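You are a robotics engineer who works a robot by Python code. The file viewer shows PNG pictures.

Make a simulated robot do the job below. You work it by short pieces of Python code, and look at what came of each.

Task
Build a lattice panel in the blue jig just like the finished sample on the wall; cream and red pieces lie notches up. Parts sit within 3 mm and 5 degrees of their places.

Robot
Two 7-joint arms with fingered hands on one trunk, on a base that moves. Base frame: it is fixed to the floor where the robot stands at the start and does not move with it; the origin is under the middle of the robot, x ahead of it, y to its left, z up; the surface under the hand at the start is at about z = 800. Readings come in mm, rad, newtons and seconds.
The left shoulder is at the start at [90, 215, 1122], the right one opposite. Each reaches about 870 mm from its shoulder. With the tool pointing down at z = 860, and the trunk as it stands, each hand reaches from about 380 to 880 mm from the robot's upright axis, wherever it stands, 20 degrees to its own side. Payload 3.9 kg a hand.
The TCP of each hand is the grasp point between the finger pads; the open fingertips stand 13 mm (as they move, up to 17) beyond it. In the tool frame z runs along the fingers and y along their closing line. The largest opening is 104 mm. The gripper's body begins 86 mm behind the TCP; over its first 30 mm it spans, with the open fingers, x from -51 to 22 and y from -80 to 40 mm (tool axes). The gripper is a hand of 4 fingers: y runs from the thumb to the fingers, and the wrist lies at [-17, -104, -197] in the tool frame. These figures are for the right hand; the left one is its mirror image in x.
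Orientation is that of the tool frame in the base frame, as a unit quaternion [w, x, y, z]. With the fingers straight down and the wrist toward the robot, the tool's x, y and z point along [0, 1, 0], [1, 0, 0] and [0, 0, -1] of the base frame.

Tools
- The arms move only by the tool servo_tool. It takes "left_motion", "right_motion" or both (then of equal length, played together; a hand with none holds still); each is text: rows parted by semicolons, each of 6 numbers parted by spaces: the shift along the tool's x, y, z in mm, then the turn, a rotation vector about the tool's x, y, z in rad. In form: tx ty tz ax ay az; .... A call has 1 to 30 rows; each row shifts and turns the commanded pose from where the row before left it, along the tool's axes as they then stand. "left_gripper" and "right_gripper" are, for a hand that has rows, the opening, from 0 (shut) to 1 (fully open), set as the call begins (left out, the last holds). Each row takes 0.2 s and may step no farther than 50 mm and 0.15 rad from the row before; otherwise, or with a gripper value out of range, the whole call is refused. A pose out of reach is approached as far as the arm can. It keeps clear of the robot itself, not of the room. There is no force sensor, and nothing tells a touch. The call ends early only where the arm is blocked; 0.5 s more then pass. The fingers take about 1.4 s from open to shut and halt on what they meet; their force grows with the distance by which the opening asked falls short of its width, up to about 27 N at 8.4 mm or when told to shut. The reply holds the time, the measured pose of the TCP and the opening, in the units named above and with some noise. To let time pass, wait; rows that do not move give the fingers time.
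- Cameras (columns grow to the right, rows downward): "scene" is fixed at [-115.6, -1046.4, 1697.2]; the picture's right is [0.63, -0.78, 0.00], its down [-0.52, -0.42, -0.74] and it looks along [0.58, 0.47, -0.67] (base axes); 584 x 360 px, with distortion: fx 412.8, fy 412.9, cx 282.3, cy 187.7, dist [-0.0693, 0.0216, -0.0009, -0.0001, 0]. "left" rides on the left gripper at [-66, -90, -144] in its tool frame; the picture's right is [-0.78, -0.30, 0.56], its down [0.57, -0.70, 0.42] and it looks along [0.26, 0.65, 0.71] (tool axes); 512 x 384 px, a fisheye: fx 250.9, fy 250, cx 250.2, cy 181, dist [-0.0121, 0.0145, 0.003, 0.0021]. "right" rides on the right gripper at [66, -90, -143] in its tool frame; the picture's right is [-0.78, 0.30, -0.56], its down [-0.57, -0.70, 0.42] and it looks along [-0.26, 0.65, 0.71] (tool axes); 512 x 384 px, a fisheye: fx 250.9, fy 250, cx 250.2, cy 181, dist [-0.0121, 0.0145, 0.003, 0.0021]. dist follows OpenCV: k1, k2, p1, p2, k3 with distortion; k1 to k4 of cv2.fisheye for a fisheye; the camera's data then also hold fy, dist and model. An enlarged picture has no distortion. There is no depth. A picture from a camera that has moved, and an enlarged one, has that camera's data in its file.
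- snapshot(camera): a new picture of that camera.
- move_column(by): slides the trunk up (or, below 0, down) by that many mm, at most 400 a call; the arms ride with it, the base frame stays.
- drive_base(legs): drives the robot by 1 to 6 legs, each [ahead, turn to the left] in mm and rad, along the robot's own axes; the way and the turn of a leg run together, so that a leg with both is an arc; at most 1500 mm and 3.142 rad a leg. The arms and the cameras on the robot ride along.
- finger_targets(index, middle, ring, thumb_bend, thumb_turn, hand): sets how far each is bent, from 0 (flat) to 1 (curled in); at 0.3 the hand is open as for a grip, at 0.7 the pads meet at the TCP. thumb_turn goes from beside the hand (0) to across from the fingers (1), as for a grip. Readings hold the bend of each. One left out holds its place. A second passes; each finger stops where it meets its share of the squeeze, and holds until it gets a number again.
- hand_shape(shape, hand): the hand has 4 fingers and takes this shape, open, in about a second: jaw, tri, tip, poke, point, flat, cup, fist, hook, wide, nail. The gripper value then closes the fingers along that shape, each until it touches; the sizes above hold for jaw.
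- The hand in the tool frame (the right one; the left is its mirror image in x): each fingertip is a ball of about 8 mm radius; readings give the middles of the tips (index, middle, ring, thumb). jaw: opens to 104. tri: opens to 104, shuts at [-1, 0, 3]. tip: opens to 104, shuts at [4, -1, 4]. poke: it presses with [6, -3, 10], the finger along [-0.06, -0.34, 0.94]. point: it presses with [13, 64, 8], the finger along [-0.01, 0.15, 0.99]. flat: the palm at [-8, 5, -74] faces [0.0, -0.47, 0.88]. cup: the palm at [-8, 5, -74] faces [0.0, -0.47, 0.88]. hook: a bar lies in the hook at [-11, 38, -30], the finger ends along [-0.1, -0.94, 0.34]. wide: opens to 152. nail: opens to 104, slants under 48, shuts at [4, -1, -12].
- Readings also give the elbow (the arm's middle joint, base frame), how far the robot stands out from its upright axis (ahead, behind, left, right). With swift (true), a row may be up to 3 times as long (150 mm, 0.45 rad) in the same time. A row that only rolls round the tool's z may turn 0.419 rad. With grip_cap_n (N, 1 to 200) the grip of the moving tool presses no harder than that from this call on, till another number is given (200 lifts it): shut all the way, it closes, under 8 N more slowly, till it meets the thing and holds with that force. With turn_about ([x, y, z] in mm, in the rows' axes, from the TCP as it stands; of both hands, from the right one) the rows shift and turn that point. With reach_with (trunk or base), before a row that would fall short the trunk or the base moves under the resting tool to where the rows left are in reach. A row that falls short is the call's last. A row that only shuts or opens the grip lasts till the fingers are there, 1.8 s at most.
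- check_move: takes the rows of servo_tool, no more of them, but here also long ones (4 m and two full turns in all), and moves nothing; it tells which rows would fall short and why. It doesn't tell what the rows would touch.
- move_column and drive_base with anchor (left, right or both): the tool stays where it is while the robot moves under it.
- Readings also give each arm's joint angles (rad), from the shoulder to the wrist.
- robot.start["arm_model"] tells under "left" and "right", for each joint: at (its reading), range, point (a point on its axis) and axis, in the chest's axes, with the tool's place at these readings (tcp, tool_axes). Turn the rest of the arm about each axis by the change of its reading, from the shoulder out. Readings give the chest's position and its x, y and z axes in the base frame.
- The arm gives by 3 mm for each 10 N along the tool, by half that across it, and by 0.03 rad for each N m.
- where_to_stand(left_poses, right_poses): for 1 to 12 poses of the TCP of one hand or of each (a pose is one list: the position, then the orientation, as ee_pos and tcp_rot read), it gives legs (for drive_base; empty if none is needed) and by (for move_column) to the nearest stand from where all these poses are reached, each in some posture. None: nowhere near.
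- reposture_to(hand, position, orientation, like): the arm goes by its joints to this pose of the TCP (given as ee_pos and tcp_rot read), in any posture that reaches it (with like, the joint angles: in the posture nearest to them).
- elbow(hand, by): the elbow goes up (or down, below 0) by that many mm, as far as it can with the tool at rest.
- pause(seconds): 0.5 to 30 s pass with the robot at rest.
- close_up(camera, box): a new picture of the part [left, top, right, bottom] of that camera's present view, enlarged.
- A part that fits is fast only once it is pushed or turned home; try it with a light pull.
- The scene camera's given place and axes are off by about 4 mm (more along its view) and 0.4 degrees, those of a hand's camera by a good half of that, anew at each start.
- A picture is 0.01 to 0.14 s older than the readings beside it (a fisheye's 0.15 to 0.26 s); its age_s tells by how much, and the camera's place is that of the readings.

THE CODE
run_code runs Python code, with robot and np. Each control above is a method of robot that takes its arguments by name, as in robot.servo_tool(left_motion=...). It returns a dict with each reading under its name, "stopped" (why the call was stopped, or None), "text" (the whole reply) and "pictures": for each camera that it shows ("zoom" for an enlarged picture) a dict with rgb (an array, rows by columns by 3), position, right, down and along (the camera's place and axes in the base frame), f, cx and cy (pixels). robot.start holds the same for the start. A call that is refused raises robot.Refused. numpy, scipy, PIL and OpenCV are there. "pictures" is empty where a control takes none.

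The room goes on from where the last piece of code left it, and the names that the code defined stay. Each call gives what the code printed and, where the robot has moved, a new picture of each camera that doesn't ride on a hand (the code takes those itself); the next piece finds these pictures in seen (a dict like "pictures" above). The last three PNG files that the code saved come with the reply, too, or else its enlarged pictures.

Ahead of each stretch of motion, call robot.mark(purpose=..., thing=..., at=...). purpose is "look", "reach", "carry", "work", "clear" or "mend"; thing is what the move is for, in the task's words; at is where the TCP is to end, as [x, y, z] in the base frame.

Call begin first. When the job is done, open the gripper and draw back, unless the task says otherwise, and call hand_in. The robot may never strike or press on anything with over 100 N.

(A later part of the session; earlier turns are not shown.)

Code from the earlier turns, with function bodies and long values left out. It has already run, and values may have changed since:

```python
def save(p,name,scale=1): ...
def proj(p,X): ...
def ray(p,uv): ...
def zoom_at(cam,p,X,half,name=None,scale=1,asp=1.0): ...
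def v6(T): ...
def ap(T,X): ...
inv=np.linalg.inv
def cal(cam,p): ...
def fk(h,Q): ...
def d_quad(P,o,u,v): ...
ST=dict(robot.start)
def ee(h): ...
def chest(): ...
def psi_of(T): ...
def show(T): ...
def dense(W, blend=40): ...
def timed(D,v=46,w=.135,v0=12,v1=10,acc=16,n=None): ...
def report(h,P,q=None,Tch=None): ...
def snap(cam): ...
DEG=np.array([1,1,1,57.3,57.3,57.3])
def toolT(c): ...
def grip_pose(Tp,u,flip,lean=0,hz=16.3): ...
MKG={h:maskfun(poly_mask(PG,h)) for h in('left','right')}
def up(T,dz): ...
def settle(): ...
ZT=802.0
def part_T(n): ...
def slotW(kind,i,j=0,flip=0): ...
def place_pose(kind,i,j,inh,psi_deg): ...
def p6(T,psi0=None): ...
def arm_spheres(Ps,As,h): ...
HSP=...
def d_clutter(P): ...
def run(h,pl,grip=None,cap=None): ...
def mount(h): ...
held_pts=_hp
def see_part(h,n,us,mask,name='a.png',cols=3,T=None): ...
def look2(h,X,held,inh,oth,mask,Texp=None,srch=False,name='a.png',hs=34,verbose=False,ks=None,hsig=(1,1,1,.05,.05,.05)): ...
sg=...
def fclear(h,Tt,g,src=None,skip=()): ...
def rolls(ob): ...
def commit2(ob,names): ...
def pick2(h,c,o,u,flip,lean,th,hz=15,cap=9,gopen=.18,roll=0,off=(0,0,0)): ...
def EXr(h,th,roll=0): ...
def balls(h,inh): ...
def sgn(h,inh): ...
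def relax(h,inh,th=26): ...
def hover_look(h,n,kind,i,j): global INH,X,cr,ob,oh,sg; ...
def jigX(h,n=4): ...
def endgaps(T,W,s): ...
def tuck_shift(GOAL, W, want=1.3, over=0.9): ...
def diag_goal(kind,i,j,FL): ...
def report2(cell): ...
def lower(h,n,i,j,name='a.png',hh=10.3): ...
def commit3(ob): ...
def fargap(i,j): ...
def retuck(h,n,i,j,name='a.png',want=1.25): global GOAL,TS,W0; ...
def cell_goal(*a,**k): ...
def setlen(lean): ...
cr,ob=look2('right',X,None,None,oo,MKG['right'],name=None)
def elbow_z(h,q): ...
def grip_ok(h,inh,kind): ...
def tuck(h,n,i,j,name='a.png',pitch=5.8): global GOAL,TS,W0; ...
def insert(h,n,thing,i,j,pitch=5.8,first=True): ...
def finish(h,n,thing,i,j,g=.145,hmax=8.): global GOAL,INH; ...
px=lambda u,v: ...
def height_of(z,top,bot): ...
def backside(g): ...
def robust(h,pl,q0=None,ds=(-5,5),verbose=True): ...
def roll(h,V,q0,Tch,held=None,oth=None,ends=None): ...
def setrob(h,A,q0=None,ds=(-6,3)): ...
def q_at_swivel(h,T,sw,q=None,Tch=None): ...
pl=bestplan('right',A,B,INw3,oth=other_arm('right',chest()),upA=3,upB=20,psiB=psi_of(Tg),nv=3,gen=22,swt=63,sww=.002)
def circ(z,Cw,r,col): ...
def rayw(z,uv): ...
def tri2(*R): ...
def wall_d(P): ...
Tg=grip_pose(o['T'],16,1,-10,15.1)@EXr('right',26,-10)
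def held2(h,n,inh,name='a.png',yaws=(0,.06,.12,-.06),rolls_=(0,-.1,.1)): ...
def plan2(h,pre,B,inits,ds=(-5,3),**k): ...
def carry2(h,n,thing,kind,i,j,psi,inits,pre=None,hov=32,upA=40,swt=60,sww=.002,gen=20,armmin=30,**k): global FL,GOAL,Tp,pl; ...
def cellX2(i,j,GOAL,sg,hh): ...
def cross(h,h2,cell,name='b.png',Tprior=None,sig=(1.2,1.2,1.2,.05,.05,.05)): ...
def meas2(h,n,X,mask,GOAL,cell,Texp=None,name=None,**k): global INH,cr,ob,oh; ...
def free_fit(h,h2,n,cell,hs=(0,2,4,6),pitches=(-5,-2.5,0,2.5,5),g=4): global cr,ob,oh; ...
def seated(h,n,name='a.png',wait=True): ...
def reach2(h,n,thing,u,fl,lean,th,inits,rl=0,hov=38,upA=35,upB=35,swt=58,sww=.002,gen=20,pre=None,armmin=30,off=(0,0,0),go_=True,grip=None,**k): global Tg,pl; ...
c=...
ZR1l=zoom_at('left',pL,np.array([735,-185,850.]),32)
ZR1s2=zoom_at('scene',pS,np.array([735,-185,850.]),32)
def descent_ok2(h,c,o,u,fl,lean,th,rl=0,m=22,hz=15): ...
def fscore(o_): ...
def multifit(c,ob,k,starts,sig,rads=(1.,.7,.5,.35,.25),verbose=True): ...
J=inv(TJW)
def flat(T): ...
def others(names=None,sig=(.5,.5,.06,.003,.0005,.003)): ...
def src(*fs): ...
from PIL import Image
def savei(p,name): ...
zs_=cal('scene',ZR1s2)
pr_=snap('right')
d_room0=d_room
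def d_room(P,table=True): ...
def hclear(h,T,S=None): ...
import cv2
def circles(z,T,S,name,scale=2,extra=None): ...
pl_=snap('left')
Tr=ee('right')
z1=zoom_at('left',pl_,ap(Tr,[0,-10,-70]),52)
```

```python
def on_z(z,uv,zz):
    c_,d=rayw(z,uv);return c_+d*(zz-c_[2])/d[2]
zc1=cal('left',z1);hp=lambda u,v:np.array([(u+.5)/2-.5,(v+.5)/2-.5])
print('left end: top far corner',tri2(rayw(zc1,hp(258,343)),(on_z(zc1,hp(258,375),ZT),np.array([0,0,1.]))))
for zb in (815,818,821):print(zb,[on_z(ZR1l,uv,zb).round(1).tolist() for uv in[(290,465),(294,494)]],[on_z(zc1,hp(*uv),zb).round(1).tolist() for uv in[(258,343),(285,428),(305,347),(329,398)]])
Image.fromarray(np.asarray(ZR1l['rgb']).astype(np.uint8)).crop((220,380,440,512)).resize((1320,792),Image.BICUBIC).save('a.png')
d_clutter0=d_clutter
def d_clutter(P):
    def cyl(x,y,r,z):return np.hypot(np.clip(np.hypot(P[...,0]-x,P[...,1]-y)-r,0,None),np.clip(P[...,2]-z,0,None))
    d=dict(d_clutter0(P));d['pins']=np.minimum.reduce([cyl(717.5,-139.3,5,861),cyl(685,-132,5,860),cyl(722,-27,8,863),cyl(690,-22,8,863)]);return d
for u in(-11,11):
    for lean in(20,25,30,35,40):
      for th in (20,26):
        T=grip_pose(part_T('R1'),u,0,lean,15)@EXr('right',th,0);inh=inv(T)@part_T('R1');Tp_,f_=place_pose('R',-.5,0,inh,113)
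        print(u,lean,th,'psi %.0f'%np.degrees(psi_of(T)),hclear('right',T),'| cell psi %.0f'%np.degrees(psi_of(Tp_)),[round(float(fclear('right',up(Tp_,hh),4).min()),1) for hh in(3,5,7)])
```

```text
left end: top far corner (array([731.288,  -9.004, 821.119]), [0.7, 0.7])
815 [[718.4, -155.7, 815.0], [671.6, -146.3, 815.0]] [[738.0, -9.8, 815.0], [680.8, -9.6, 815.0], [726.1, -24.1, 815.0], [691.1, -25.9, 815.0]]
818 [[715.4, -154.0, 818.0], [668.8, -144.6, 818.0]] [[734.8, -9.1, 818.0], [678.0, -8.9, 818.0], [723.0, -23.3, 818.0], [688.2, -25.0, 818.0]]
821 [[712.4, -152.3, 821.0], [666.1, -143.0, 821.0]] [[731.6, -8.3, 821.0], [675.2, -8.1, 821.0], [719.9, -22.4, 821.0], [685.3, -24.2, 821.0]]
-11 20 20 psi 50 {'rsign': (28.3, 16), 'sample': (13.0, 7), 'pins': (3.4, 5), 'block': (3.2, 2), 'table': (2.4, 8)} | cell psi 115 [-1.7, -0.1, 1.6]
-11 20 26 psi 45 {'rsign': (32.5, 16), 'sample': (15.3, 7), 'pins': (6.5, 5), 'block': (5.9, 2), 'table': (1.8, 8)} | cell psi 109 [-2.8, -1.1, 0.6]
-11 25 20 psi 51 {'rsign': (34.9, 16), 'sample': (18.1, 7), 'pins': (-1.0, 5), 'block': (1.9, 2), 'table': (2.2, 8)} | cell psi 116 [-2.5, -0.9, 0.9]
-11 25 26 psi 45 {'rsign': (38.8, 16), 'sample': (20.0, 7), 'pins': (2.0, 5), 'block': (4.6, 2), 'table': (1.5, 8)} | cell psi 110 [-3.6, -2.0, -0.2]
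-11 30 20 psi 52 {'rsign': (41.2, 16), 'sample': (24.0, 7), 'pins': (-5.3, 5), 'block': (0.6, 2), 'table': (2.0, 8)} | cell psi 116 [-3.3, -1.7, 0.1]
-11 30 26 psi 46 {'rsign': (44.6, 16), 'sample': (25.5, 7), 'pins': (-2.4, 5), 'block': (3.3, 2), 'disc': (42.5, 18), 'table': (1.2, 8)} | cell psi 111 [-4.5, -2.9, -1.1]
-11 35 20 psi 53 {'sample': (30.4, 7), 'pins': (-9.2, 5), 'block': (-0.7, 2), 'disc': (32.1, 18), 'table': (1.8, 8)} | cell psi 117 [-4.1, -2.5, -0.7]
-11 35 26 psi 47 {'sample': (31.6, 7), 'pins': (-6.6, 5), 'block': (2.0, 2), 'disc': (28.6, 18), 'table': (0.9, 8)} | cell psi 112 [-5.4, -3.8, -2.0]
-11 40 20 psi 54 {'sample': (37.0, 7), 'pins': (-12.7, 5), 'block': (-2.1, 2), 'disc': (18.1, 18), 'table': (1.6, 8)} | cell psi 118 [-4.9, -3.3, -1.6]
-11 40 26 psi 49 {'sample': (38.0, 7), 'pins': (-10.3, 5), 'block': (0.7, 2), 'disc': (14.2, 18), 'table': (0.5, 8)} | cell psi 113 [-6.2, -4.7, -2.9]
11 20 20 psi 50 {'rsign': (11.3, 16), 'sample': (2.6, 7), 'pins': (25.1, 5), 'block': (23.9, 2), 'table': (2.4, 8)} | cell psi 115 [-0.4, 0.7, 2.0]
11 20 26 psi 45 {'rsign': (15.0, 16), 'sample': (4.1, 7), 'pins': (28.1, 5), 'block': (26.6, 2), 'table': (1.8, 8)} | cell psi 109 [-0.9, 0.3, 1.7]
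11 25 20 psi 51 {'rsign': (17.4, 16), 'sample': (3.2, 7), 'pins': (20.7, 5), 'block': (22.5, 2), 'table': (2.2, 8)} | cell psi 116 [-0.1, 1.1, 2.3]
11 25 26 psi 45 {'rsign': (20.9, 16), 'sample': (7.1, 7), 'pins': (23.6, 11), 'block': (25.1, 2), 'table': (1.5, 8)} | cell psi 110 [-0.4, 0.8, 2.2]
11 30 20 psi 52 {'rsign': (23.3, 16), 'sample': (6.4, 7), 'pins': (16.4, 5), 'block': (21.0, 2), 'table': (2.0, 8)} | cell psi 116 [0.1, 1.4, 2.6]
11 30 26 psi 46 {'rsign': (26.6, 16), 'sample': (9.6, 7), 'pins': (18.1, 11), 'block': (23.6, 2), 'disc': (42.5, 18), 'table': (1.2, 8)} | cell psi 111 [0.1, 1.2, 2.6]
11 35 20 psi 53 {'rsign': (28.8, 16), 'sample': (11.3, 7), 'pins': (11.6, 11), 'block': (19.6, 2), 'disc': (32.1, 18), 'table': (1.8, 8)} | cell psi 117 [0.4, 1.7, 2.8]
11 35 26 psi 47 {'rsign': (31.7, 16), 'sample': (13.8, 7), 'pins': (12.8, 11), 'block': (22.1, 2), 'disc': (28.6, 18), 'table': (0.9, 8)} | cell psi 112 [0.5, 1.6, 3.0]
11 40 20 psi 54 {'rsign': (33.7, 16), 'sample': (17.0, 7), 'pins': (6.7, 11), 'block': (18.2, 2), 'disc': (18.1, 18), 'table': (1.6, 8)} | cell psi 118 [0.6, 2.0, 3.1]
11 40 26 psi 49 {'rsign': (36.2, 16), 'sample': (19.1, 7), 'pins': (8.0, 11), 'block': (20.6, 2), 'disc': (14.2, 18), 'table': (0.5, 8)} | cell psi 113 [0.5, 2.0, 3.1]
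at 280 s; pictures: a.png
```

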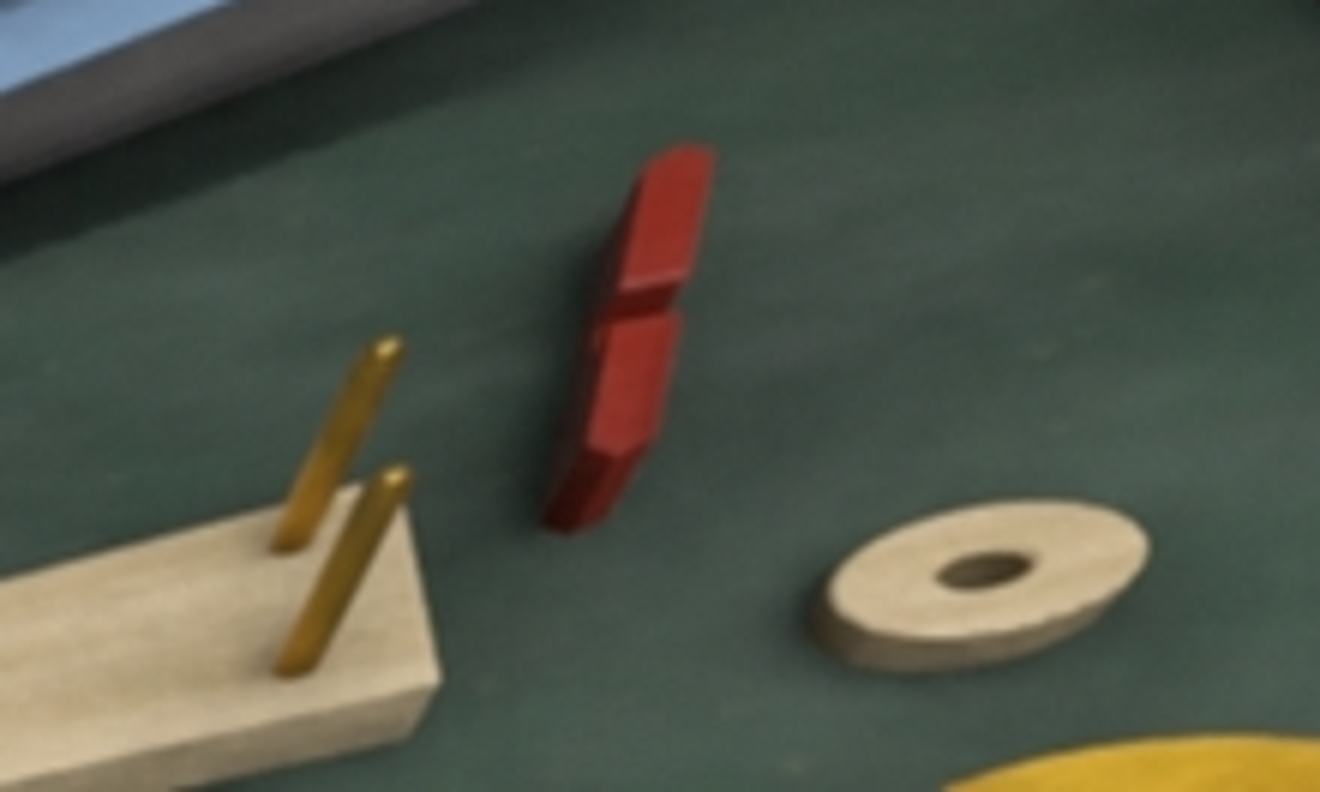

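```python
for rl in(-4,0,4):
    T=grip_pose(part_T('R1'),10.8,0,34,15.3)@EXr('right',24,rl);print(rl,show(T),hclear('right',T),ap(inv(part_T('R1'))@T,[[7.6,7,4.5],[0,-10,2.5],[8.1,15,3.7],[0,-17,2.5]]).round(1).tolist())
inits=[[[560,-30,930,1.6,0,-.25],[630,-110,940,1.2,-.1,-.35],[710,-180,900,.9,-.15,-.5]],[[570,-20,950,1.5,0,-.2],[640,-130,960,1.1,-.1,-.3],[700,-190,910,.9,-.15,-.5]]]
print(p6(ee('right')),p6(T))
reach2('right','R1','fourth red diagonal',10.8,0,34,24,inits,rl=-4,hov=36,upA=30,upB=30,swt=45,pre=[(0,0,14)],off=(-6,0,0),go_=False)
o=pl['o'];print({k:np.round(v,1 if k!='lim' else 2).tolist() for k,v in o.items() if k in('arm','hand','clut','lim','sw')})
```

```text
-4 [758.56,-192.56,818.34] psi 50.93 tilt -15.89,-30.30 {'rsign': (22.8, 16), 'sample': (15.4, 7), 'pins': (14.3, 5), 'block': (21.0, 2), 'disc': (29.2, 18), 'table': (0.6, 8)} [[10.4, 8.0, 11.0], [10.0, -10.7, 11.6], [11.9, 15.4, 13.7], [7.9, -17.1, 9.7]]
0 [758.59,-192.29,818.43] psi 48.98 tilt -12.81,-31.50 {'rsign': (29.9, 16), 'sample': (12.0, 7), 'pins': (13.6, 11), 'block': (21.4, 2), 'disc': (32.8, 18), 'table': (1.5, 8)} [[10.7, 7.9, 10.6], [9.6, -10.7, 12.2], [12.5, 15.5, 12.8], [7.2, -17.1, 10.7]]
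4 [758.63,-192.02,818.52] psi 46.99 tilt -9.78,-32.78 {'rsign': (37.1, 16), 'sample': (8.9, 7), 'pins': (10.6, 11), 'block': (22.0, 2), 'disc': (35.8, 18), 'table': (2.4, 8)} [[11.0, 7.9, 10.1], [9.2, -10.6, 12.9], [13.1, 15.4, 11.9], [6.6, -16.9, 11.6]]
[522.7    26.6   835.8     1.907  -0.181  -0.169] [ 758.632 -192.018  818.516    0.768   -0.185   -0.567]
[758.56,-192.56,818.04] psi 50.93 tilt -15.89,-30.30 (15, 'sample')
[np.float64(8.3), np.float64(8.3)]
cost 8.3 rows 15 arm 50 hand 20 clut 25 self 141 lim 0.77(j4) err 0.003 sw 41 zmax 907 tilt 30 [ 0.066  0.606 -0.601  1.739 -0.474 -0.889  0.706] [[582.6, -33.96, 885.3, 1.63, -0.06, -0.06], [635.46, -90.32, 898.3, 1.37, -0.02, -0.05], [686.63, -146.3, 913.96, 1.11, 0.01, -0.07]]
robust True [(-5, 51, np.float64(0.52), 36), (3, 48, np.float64(0.51), 45)]
not run [ 86.  92.  97. 102. 106. 110. 113. 116. 118. 118. 119. 119. 120. 120. 121. 115. 110. 104.  99.  93.  88.  83.  78.  73.  69.  64.  60.  56.  55.  55.  57.  60.  64.
  67.  70.  73.  68.  62.  56.  50.] [177. 179. 181. 182. 183. 184. 184. 184. 184. 183. 184. 185. 178. 168. 159. 149. 141. 132. 124. 116. 108. 100.  93.  85.  78.  71.  63.  56.  50.  43.  37.  33.  29.
  27.  25.  24.  22.  21.  21.  20.] [0.9  0.91 0.91 0.91 0.92 0.92 0.93 0.94 0.95 0.96 0.98 0.97 0.96 0.94 0.93 0.91 0.89 0.88 0.86 0.85 0.83 0.82 0.8  0.79 0.78 0.77 0.77 0.77 0.78 0.8  0.84 0.88 0.93
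 0.98 1.02 1.02 1.01 1.   1.   0.99]
{'arm': [86.0, 91.9, 97.1, 101.8, 106.0, 109.7, 113.2, 116.5, 117.8, 118.2, 118.7, 119.2, 119.8, 120.3, 120.8, 115.3, 109.7, 104.1, 98.7, 93.3, 88.2, 83.2, 78.3, 73.4, 68.6, 63.9, 59.6, 56.4, 54.6, 54.9, 56.9, 60.1, 63.8, 67.4, 70.3, 72.7, 68.1, 62.0, 56.2, 50.1], 'hand': [176.5, 178.8, 180.7, 182.2, 183.3, 184.0, 184.1, 183.9, 183.6, 183.3, 183.6, 184.6, 177.8, 168.0, 158.5, 149.4, 140.5, 132.0, 123.8, 115.8, 108.0, 100.4, 92.8, 85.3, 77.9, 70.6, 63.4, 56.4, 49.6, 43.2, 37.3, 32.6, 29.2, 26.9, 25.0, 23.6, 21.8, 21.0, 20.7, 19.5], 'clut': [132.6, 133.9, 134.8, 135.2, 135.0, 133.8, 131.6, 127.6, 122.1, 115.9, 109.3, 100.1, 91.1, 83.1, 76.7, 72.3, 69.9, 68.3, 66.6, 57.8, 48.8, 40.9, 34.5, 29.9, 27.5, 27.0, 27.3, 27.6, 25.3, 25.0, 26.8, 28.5, 31.6, 34.9, 36.1, 36.0, 35.2, 34.0, 32.6, 31.4], 'lim': [0.9, 0.91, 0.91, 0.91, 0.92, 0.92, 0.93, 0.94, 0.95, 0.96, 0.98, 0.97, 0.96, 0.94, 0.93, 0.91, 0.89, 0.88, 0.86, 0.85, 0.83, 0.82, 0.8, 0.79, 0.78, 0.77, 0.77, 0.77, 0.78, 0.8, 0.84, 0.88, 0.93, 0.98, 1.02, 1.02, 1.01, 1.0, 1.0, 0.99], 'sw': 41.3}
at 280 s; pictures: scene
```

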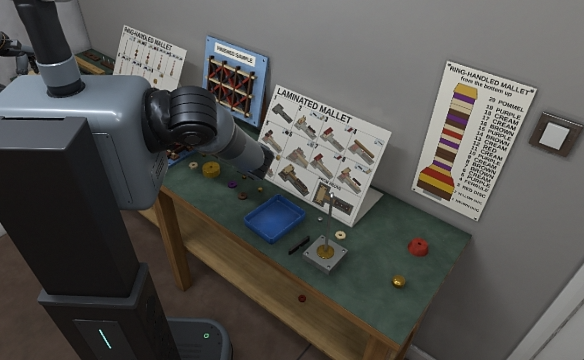

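```python
print(ST['clock'],np.round(snap('right')['position'],1),ap(ee('right'),mount('right')[:3,3]).round(1))
reach2('right','R1','fourth red diagonal',10.8,0,34,24,inits,rl=-3,hov=36,upA=30,upB=26,swt=42,pre=[(0,0,14)],off=(-8,0,0),go_=False,tiltw=0)
o=pl['o'];print({k:np.round(v,0 if k!='lim' else 2).tolist() for k,v in o.items() if k in('clut',)})
for T in pl['P']:print(show(T))
```

```text
280.4 [ 477.8 -110.5  946.8] [ 475.5 -108.2  948.2]
[758.56,-192.49,818.06] psi 50.44 tilt -15.12,-30.59 (15, 'sample')
[np.float64(5.7), np.float64(5.7)]
cost 5.7 rows 13 arm 53 hand 20 clut 25 self 126 lim 0.77(j4) err 0.001 sw 36 zmax 909 tilt 30 [ 0.044  0.539 -0.555  1.738 -0.484 -0.898  0.629] [[588.12, -35.37, 894.07, 1.59, -0.12, -0.26], [649.99, -95.42, 908.25, 1.3, -0.1, -0.36], [705.07, -153.13, 911.65, 1.02, -0.15, -0.45]]
robust True [(-5, 54, np.float64(0.52), 31), (3, 52, np.float64(0.51), 39)]
not run [ 86.  92.  97. 102. 106. 110. 113. 114. 113. 112. 110. 109. 107. 106. 105. 104. 103. 100.  96.  94.  91.  88.  86.  84.  83.  82.  81.  81.  81.  82.  83.  81.  78.
  75.  72.  70.  68.  63.  58.  53.] [177. 179. 181. 182. 184. 185. 186. 186. 187. 188. 189. 190. 181. 172. 163. 154. 145. 137. 128. 120. 112. 104.  96.  88.  81.  73.  66.  59.  52.  45.  39.  34.  30.
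  28.  26.  24.  23.  22.  22.  20.] [0.9  0.91 0.91 0.91 0.92 0.93 0.93 0.94 0.95 0.95 0.92 0.89 0.87 0.85 0.83 0.81 0.8  0.78 0.78 0.77 0.77 0.77 0.77 0.77 0.78 0.8  0.82 0.84 0.87 0.9  0.93 0.96 0.96
 0.96 0.95 0.95 0.94 0.94 0.93 0.93]
{'clut': [133.0, 134.0, 135.0, 135.0, 135.0, 134.0, 131.0, 127.0, 121.0, 115.0, 108.0, 99.0, 90.0, 82.0, 75.0, 70.0, 66.0, 65.0, 61.0, 51.0, 43.0, 36.0, 31.0, 29.0, 29.0, 29.0, 27.0, 25.0, 25.0, 26.0, 27.0, 30.0, 32.0, 34.0, 34.0, 34.0, 33.0, 32.0, 31.0, 30.0]}
[523.26,25.67,836.03] psi 110.14 tilt -10.28,-9.64
[523.26,25.67,846.31] psi 110.14 tilt -10.28,-9.64
[525.87,23.22,869.97] psi 109.43 tilt -10.13,-9.84
[546.72,3.58,883.74] psi 103.71 tilt -8.99,-11.50
[570.67,-19.07,890.26] psi 97.11 tilt -7.79,-13.45
[594.69,-41.97,895.67] psi 90.48 tilt -6.81,-15.47
[618.81,-65.29,900.93] psi 83.83 tilt -6.17,-17.59
[643.04,-89.20,905.53] psi 77.17 tilt -6.01,-19.82
[667.32,-113.79,908.59] psi 70.58 tilt -6.49,-22.12
[691.62,-138.42,908.18] psi 64.17 tilt -7.81,-24.49
[714.72,-160.71,901.74] psi 58.45 tilt -10.04,-26.80
[733.03,-177.26,890.92] psi 54.24 tilt -12.47,-28.70
[746.36,-188.85,877.14] psi 51.34 tilt -14.48,-30.13
[750.45,-192.39,862.01] psi 50.47 tilt -15.10,-30.58
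[750.56,-192.49,854.06] psi 50.44 tilt -15.12,-30.59
at 280 s; pictures: scene
```

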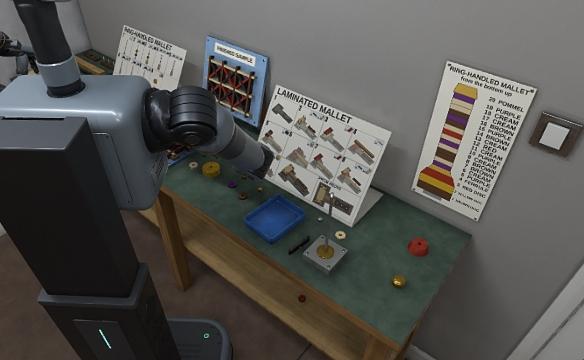

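```python
robot.mark(purpose='reach',thing='fourth red diagonal',at=[float(v) for v in Tg[:3,3]]);run('right',pl,None);settle()
setlen(34)
c,o=see_part('right','R1',(-30,-8,12),MKG['right']);print(o['ok'],o['n'],o['med'])
pr_=snap('right');save(pr_,'b.png',2)
pl_=snap('left');z1=zoom_at('left',pl_,[740,-190,870],36);circles(cal('left',z1),toolT(c),HSP,'c.png')
```

```text
right [751.50,-192.10,852.30] psi 50.62 tilt -14.94,-30.37 gap 14.4 q [ 0.038  0.52  -0.539  1.735 -0.483 -0.888  0.604] sw [35.] chest [125.1, -336.8, 1257.6] t 283.7
predicted q [ 0.044  0.539 -0.555  1.738 -0.484 -0.898  0.629] sw [36.]
scores [645. 644. 645.]
R1 d [-0.08 -0.15  0.37  0.01  0.08  0.1 ] sd [0.98 0.99 0.91 0.05 0.05 0.08]  | n583 med 0.044
cam right [-0.08  0.02  0.04 -0.    0.08 -0.07]
R1 [ 748.832 -186.59   801.21     0.001    0.002   -0.36 ] moved [ 0.41   0.324 -0.633  0.016  0.114  0.157]
Traceback (most recent call last):
  File "code190", line 3, in <module>
    c,o=see_part('right','R1',(-30,-8,12),MKG['right']);print(o['ok'],o['n'],o['med'])
                                                                      ~^^^^^
KeyError: 'n'
at 285 s; pictures: scene, a.png
```

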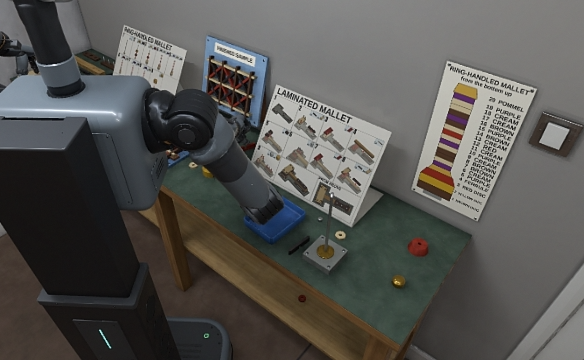

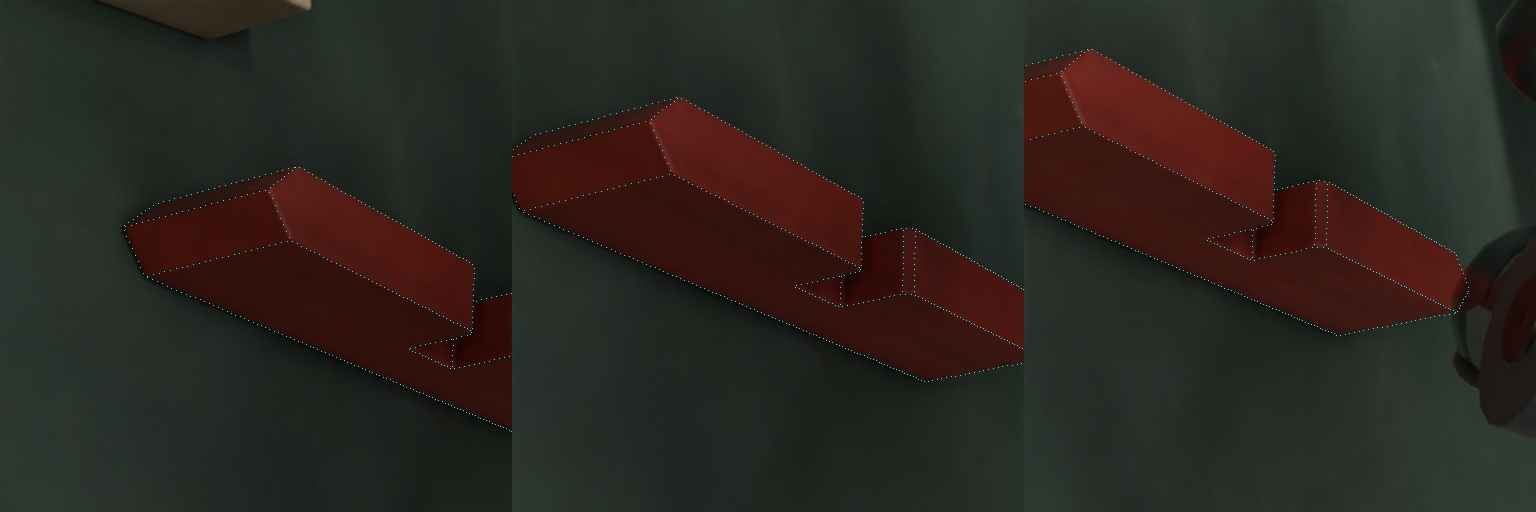

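```python
pr_=snap('right');save(pr_,'b.png',2)
pl_=snap('left');z1=zoom_at('left',pl_,[740,-190,870],36);circles(cal('left',z1),toolT(c),HSP,'c.png')
print(proj(pr_,np.array([[717.5,-139.3,858],[685,-132,856],[800.5,-201,879.6],[715,-152,820]])))
```

```text
[[221.625 149.716]
 [189.95  123.761]
 [297.575 231.499]
 [173.697 183.63 ]]
at 285 s; pictures: b.png, c.png
```

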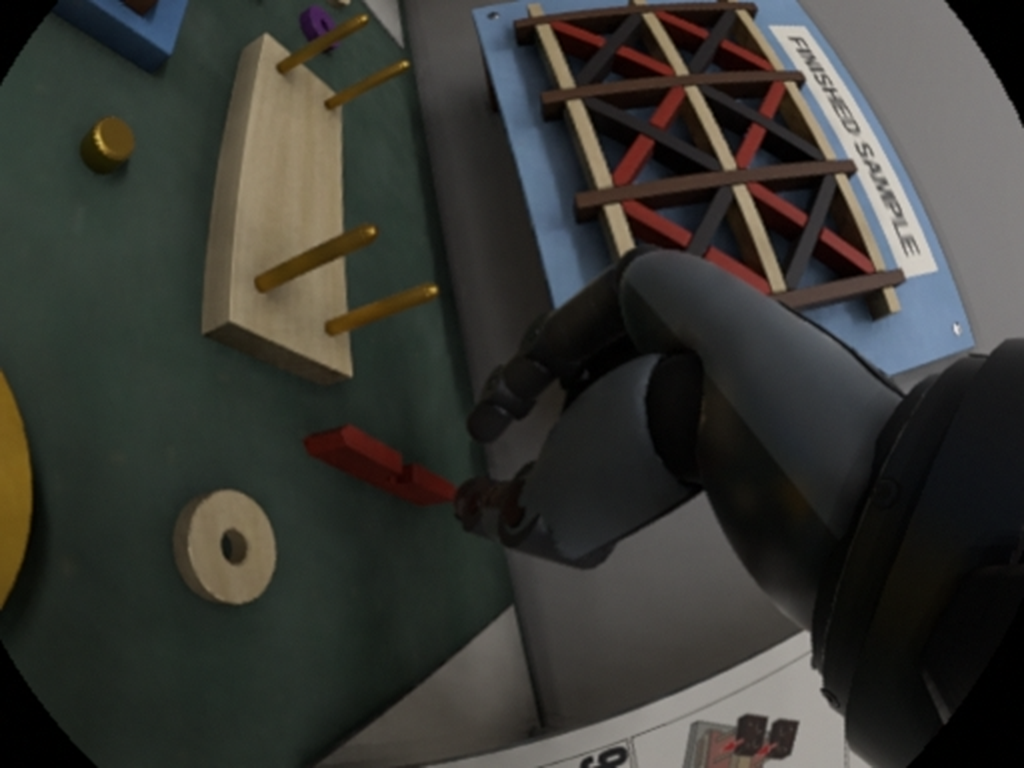

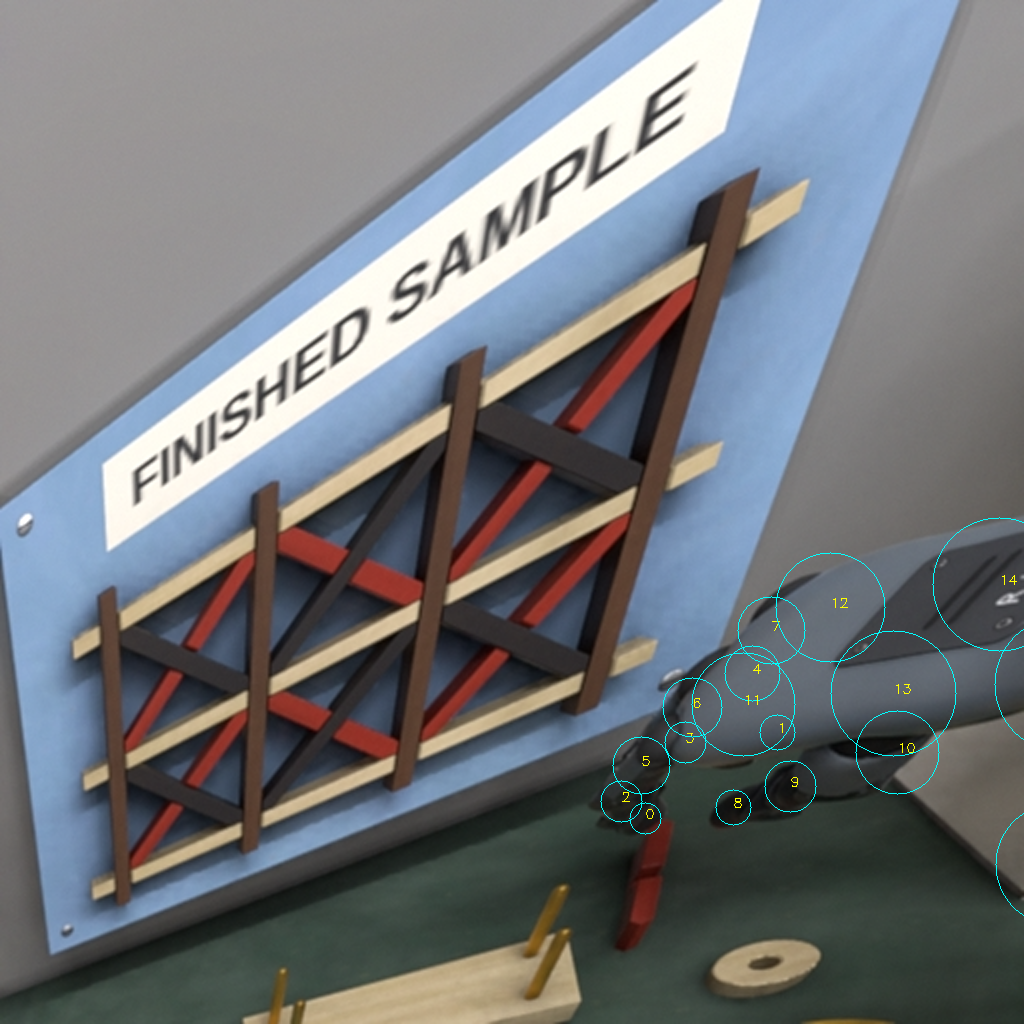

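```python
zc1=cal('left',z1);Tc=c['T'];prc=dict(pr_);prc['position']=Tc[:3,3];prc['right'],prc['down'],prc['along']=Tc[:3,:3].T
def rayf(p,uv):return np.array(p['position'],float),ray(p,np.array(uv,float))/np.linalg.norm(ray(p,np.array(uv,float)))
for nm,a,b in[('far pin top',(435,291),(563,887)),('near pin top',(373,233),(565,932)),('ring',(231,543),(765,962)),('R1 near tip top',(341,434),(648,908))]:print(nm,tri2(rayf(prc,hp(*a)),rayw(zc1,hp(*b))))
Tg=grip_pose(o['T'],10.8,0,34,15.6)@EXr('right',24,-3);Tt=toolT(c)
for T in timed(dense([Tt,up(Tg,22),Tg],8),v=8):print(show(T),hclear('right',T))
print(descent_ok2('right',c,o,10.8,0,34,24,-3))
```

```text
far pin top (array([ 714.237, -135.998,  858.452]), [0.4, 0.4])
near pin top (array([ 680.973, -128.324,  857.974]), [0.1, 0.1])
ring (array([ 662.027, -199.92 ,  813.953]), [0.4, 0.4])
R1 near tip top (array([ 710.836, -173.8  ,  822.469]), [4.1, 4.1])
[751.26,-191.30,853.14] psi 50.73 tilt -15.04,-30.55 {'rsign': (41.8, 10), 'sample': (18.9, 4), 'pins': (27.5, 5), 'block': (34.3, 0), 'table': (35.7, 8)}
[755.04,-191.79,846.82] psi 50.65 tilt -15.07,-30.51 {'rsign': (37.7, 16), 'sample': (15.7, 4), 'pins': (24.4, 5), 'block': (32.7, 0), 'table': (29.3, 8)}
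[758.01,-192.18,839.96] psi 50.59 tilt -15.09,-30.49 {'rsign': (32.7, 16), 'sample': (14.3, 6), 'pins': (21.7, 5), 'block': (31.7, 0), 'table': (22.5, 8)}
[759.10,-192.32,832.56] psi 50.57 tilt -15.10,-30.48 {'rsign': (29.0, 16), 'sample': (14.5, 7), 'pins': (18.5, 5), 'block': (27.8, 2), 'disc': (44.7, 18), 'table': (15.1, 8)}
[759.11,-192.32,825.05] psi 50.57 tilt -15.10,-30.48 {'rsign': (26.3, 16), 'sample': (13.4, 7), 'pins': (15.8, 5), 'block': (23.9, 2), 'disc': (37.1, 18), 'table': (7.5, 8)}
[759.11,-192.32,818.01] psi 50.57 tilt -15.10,-30.48 {'rsign': (23.8, 16), 'sample': (14.0, 7), 'pins': (14.8, 5), 'block': (21.4, 2), 'disc': (30.1, 18), 'table': (0.5, 8)}
right rows 3 ik True arm clear 16 bench hand (14, 'sample') lim 0.82 q [ 0.047  0.49  -0.544  1.6   -0.556 -0.793  0.681] swivel [35.]
False
at 285 s; pictures: none, as the robot has not moved
```

```python
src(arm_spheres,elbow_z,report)
Q=report('right',timed(dense([Tt,Tg])));print(ST['right_elbow'])
F=fk('right',Q[-1:]);print(type(F),[np.shape(x) for x in F] if isinstance(F,tuple) else np.shape(F))
```

```text
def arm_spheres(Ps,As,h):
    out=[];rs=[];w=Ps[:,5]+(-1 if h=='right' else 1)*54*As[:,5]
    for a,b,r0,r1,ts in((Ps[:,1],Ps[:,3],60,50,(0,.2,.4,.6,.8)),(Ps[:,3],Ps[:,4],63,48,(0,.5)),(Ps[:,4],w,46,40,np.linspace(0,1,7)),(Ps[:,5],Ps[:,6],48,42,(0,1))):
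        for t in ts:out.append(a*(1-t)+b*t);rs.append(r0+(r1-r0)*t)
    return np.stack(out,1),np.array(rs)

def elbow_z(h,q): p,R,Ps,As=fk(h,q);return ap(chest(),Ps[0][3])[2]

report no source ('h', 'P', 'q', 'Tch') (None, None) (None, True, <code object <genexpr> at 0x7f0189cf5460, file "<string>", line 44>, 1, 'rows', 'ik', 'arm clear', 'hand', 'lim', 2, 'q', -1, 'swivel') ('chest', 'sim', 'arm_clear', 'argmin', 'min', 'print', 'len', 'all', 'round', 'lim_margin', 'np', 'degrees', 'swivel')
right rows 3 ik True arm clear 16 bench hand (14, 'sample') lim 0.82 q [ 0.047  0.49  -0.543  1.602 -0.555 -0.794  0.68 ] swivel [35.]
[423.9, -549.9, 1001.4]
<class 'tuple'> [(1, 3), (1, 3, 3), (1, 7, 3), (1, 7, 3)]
at 285 s; pictures: none, as the robot has not moved
```

```python
def arm_detail(h,Q,Tch=None):
    Tch=chest() if Tch is None else Tch;p_,R_,Ps,As=fk(h,Q);S,r=arm_spheres(Ps,As,h);P=ap(Tch,S.reshape(-1,3)).reshape(S.shape);d=dict(d_room(P,False));d.update(d_clutter(P));d['table']=np.where(P[...,0]>433-r,P[...,2]-ZT,999)
    return {k:(round(float((v-r).min())),np.unravel_index((v-r).argmin(),v.shape)[1].item()) for k,v in d.items() if (v-r).min()<90},P[-1].round().tolist()
print(arm_detail('right',Q))
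```

```text
({'rsign': (49, 15), 'pins': (87, 15), 'disc': (55, 13), 'tray': (66, 8), 'table': (75, 13)}, [[316.0, -472.0, 1258.0], [337.0, -486.0, 1206.0], [358.0, -501.0, 1153.0], [379.0, -516.0, 1101.0], [400.0, -531.0, 1049.0], [421.0, -546.0, 997.0], [447.0, -501.0, 974.0], [474.0, -457.0, 951.0], [490.0, -422.0, 945.0], [506.0, -387.0, 940.0], [521.0, -352.0, 934.0], [537.0, -317.0, 928.0], [553.0, -283.0, 922.0], [569.0, -248.0, 916.0], [599.0, -252.0, 961.0], [643.0, -234.0, 934.0]])
at 285 s; pictures: none, as the robot has not moved
```

```python
INH=pick2('right',c,o,10.8,0,34,24,hz=15.6,cap=9,gopen=.18,roll=-3);settle();VIS=1
INH0=INH.copy();INH=held2('right','R1',INH);print(ST['right_finger_gap']);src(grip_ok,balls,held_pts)
```

```text
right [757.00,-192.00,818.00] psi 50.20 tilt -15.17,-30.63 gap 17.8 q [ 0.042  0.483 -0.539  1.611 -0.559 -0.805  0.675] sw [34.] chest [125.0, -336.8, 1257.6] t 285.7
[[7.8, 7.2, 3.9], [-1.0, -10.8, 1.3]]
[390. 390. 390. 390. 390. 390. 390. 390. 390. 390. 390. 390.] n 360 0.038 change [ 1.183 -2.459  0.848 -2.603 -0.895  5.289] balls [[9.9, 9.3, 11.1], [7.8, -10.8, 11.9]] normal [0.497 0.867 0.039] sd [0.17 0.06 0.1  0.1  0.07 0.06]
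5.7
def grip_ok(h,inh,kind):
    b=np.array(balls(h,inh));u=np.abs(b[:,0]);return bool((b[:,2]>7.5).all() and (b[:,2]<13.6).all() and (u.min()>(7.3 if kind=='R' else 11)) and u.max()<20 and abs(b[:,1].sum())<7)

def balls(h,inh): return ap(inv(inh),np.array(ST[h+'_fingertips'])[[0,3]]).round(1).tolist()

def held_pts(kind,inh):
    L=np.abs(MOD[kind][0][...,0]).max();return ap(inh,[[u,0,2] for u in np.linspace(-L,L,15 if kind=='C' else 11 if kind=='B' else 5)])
at 288 s; pictures: scene, a.png
```

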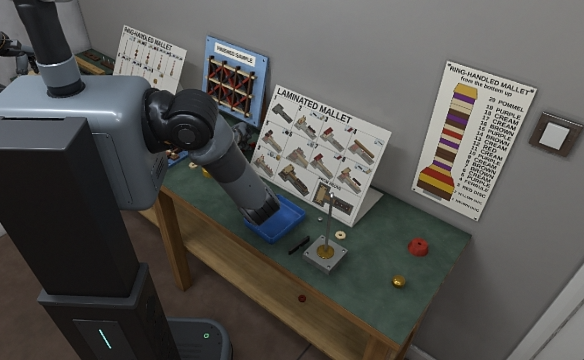

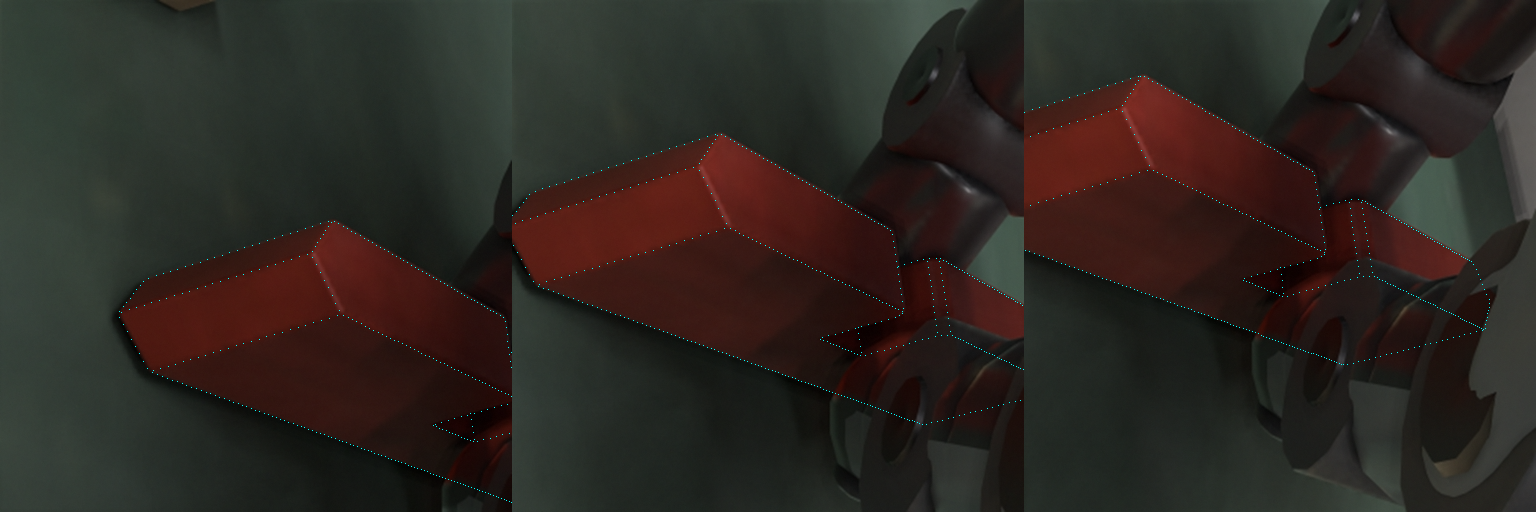

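```python
print(grip_ok('right',INH,'R'))
inits=[[[705,-175,910,1.0,-.2,-.5],[640,-90,915,1.35,-.2,-.5],[570,20,895,1.75,-.2,-.5]],[[700,-185,915,.95,-.2,-.5],[620,-90,920,1.35,-.2,-.5],[560,20,900,1.75,-.2,-.5]]]
Tp,FL=place_pose('R',-.5,0,INH,113);GOAL=slotW('R',-.5,0,FL);print(show(Tp))
pl=plan2('right',[(-1,0,12)],up(Tp,32),inits,held=held_pts('R',INH),tail=Tp,upA=28,upB=30,psiB=psi_of(Tp),nv=3,gen=20,swt=45,sww=.002,tiltw=0)
o_=pl['o'];print({k:np.round(v,0 if k!='lim' else 2).tolist() for k,v in o_.items() if k in('arm','hand','clut','held','lim')})
for T in pl['P']:print(show(T),hclear('right',T))
```

```text
True
[520.36,88.33,829.60] psi 109.30 tilt -17.20,-28.68
[np.float64(10.2), np.float64(10.2)]
cost 10.2 rows 13 arm 29 hand 15 clut 25 self 118 held 22 lim 0.75(j2) err 0.001 sw 41 zmax 909 tilt 31 [ 0.477  0.346 -1.078  1.48  -0.003 -0.422  0.12 ] [[692.27, -174.93, 914.35, 1.0, -0.32, -0.54], [636.65, -86.83, 906.12, 1.27, -0.33, -0.53], [579.22, 0.56, 896.3, 1.55, -0.33, -0.52]]
robust True [(-5, 30, np.float64(0.51), 40), (3, 28, np.float64(0.51), 45)]
{'arm': [29.0, 35.0, 40.0, 45.0, 50.0, 54.0, 60.0, 65.0, 67.0, 70.0, 73.0, 76.0, 78.0, 80.0, 80.0, 80.0, 81.0, 82.0, 81.0, 81.0, 80.0, 80.0, 80.0, 81.0, 81.0, 82.0, 83.0, 85.0, 87.0, 89.0, 91.0, 93.0, 94.0, 95.0, 94.0, 91.0, 87.0, 83.0, 78.0, 72.0, 61.0, 51.0, 40.0], 'hand': [16.0, 15.0, 15.0, 15.0, 17.0, 19.0, 22.0, 27.0, 34.0, 43.0, 52.0, 62.0, 73.0, 83.0, 93.0, 102.0, 111.0, 120.0, 128.0, 136.0, 145.0, 153.0, 161.0, 170.0, 178.0, 186.0, 184.0, 180.0, 178.0, 176.0, 176.0, 176.0, 174.0, 173.0, 171.0, 170.0, 169.0, 167.0, 166.0, 164.0, 161.0, 159.0, 158.0], 'clut': [26.0, 30.0, 33.0, 34.0, 33.0, 31.0, 29.0, 27.0, 25.0, 26.0, 25.0, 27.0, 29.0, 32.0, 31.0, 30.0, 31.0, 35.0, 42.0, 52.0, 63.0, 63.0, 64.0, 67.0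, 74.0, 82.0, 92.0, 104.0, 115.0, 124.0, 133.0, 141.0, 148.0, 154.0, 158.0, 160.0, 160.0, 159.0, 158.0, 156.0, 153.0, 151.0, 150.0], 'held': [22.0, 22.0, 22.0, 23.0, 25.0, 28.0, 30.0, 28.0, 29.0, 33.0, 32.0, 33.0, 32.0, 32.0, 30.0, 30.0, 31.0, 33.0, 39.0, 49.0, 52.0, 46.0, 45.0, 49.0, 57.0, 68.0, 82.0, 96.0, 109.0, 121.0, 133.0, 145.0, 145.0, 145.0, 145.0, 145.0, 144.0, 142.0, 141.0, 139.0, 136.0, 134.0, 133.0], 'lim': [0.89, 0.9, 0.9, 0.91, 0.91, 0.92, 0.92, 0.93, 0.94, 0.95, 0.92, 0.87, 0.83, 0.79, 0.77, 0.76, 0.76, 0.77, 0.78, 0.8, 0.82, 0.84, 0.87, 0.9, 0.93, 0.93, 0.92, 0.91, 0.9, 0.89, 0.87, 0.86, 0.85, 0.84, 0.83, 0.82, 0.82, 0.81, 0.8, 0.8, 0.78, 0.76, 0.75]}
[758.75,-193.33,818.62] psi 50.28 tilt -15.17,-30.51 {'rsign': (24.0, 16), 'sample': (14.7, 7), 'pins': (15.1, 5), 'block': (21.8, 2), 'disc': (30.5, 18), 'table': (1.1, 8)}
[757.80,-193.33,830.00] psi 50.28 tilt -15.17,-30.51 {'rsign': (28.7, 16), 'sample': (15.7, 7), 'pins': (17.0, 5), 'block': (25.9, 2), 'disc': (41.9, 18), 'table': (12.5, 8)}
[752.47,-191.85,856.24] psi 51.26 tilt -15.33,-30.62 {'rsign': (40.8, 10), 'sample': (19.1, 4), 'pins': (30.7, 5), 'block': (37.2, 0), 'table': (38.7, 8)}
[724.05,-182.38,885.68] psi 56.67 tilt -16.19,-31.19 {'pins': (24.8, 0)}
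[689.98,-159.69,905.10] psi 64.00 tilt -17.01,-31.63 {'pins': (35.1, 0)}
[661.16,-124.54,908.78] psi 71.35 tilt -17.40,-31.62 {'pins': (38.3, 8)}
[636.00,-86.41,905.80] psi 78.28 tilt -17.54,-31.38 {}
[611.15,-48.15,901.80] psi 85.12 tilt -17.56,-31.01 {}
[586.05,-10.03,898.07] psi 91.92 tilt -17.50,-30.52 {}
[561.16,27.40,895.02] psi 98.55 tilt -17.40,-29.89 {}
[540.52,58.26,891.69] psi 104.00 tilt -17.31,-29.30 {}
[525.58,80.55,885.09] psi 107.92 tilt -17.23,-28.84 {}
[520.49,88.13,870.34] psi 109.26 tilt -17.20,-28.69 {}
[520.36,88.33,861.60] psi 109.30 tilt -17.20,-28.68 {'table': (43.6, 8)}
at 288 s; pictures: scene
```

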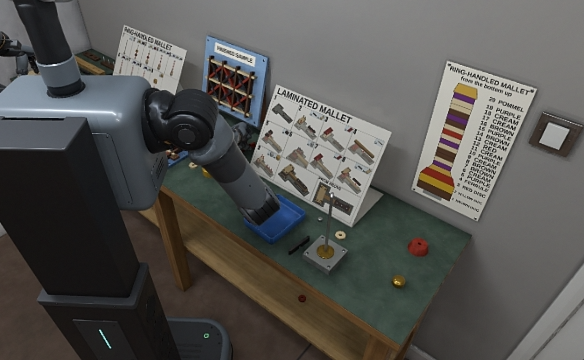

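```python
robot.mark(purpose='carry',thing='fourth red diagonal',at=[float(v) for v in Tp[:3,3]]);run('right',pl);settle()
hover_look('right','R1','R',-.5,0);print(balls('right',INH),sg,ST['right_finger_gap'])
print([(o_['name'],(v6(J@o_['T'])*DEG).round(2).tolist(),o_['n'],round(o_['med'],3)) for o_ in ob])
```

```text
right [522.70,87.10,860.50] psi 109.34 tilt -17.29,-28.65 gap 5.6 q [ 0.518  0.398 -1.086  1.58   0.052 -0.492  0.129] sw [44.] chest [125.1, -336.9, 1257.9] t 290.8
predicted q [ 0.514  0.394 -1.083  1.583  0.049 -0.5    0.125] sw [43.]
[475. 476. 476. 476. 476. 475. 475. 475. 476.] n 342 0.058 change [-0.437  0.721  0.017  1.157 -0.302 -2.344] balls [[10.1, 9.2, 10.9], [8.8, -10.9, 12.1]] normal [0.457 0.888 0.044] sd [0.17 0.06 0.09 0.11 0.06 0.07]
J n876 0.047; C1 n144 0.035; C2 n277 0.059; C3 n1042 0.045; B1 n439 0.028; B2 n440 0.048; B3 n64 0.031; R4 n207 0.050; K2 n168 0.046; R5 n114 0.071; R6 n112 0.098; K4 n100 0.048; K3 n68 0.040; R1 n449 0.053;
in hand change [ 0.224  0.023 -0.071 -0.075 -0.119 -0.193] sd [0.129 0.053 0.076 0.093 0.05  0.059]
tool vs expected [-2.613 -1.157  1.409 -0.076  0.032  0.02 ]
vs slot [ 2.026 -1.495 31.627  1.16  -0.425 -2.51 ] {'C1': -0.3, 'C2': 0.0, 'C3': 0.1, 'B1': -0.2, 'B2': -0.1, 'B3': 0.1, 'R4': -0.5, 'K2': 0.3, 'R5': -0.5, 'R6': -0.6, 'K4': -0.0, 'K3': 0.3}
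[[10.1, 9.2, 10.9], [8.8, -10.9, 12.1]] 1.0 5.6
[('J', [0.0, -0.0, -0.0, -0.0, -0.0, 0.0], 876, 0.047), ('C1', [67.95, 0.34, 0.8, -0.26, -0.24, 89.87], 144, 0.035), ('C2', [0.01, 0.43, 0.8, -0.02, -0.02, -90.11], 277, 0.059), ('C3', [-68.52, -0.63, 0.97, 0.1, 0.01, -90.07], 1042, 0.045), ('B1', [-0.45, -33.07, 0.77, -0.18, 0.03, 0.02], 439, 0.028), ('B2', [-0.27, 33.72, 0.82, -0.1, 0.01, 0.12], 440, 0.048), ('B3', [-0.22, -101.98, 0.78, 0.0, 0.18, 179.91], 64, 0.031), ('R4', [33.24, 0.1, 0.87, -0.54, -0.13, 45.16], 207, 0.05), ('K2', [33.31, 0.29, 0.78, 0.35, -0.07, -45.44], 168, 0.046), ('R5', [34.0, -67.54, 0.74, -0.34, -0.52, 135.63], 114, 0.071), ('R6', [-35.16, -68.11, 0.8, -0.57, 0.27, -44.9], 112, 0.098), ('K4', [33.76, -67.62, 0.8, -0.07, 0.0, -135.76], 100, 0.048), ('K3', [-35.1, -68.07, 0.8, 0.23, 0.11, 44.71], 68, 0.04), ('R1', [-31.51, 0.38, 32.43, 1.26, 0.05, 42.49], 449, 0.053)]
at 292 s; pictures: scene, a.png
```

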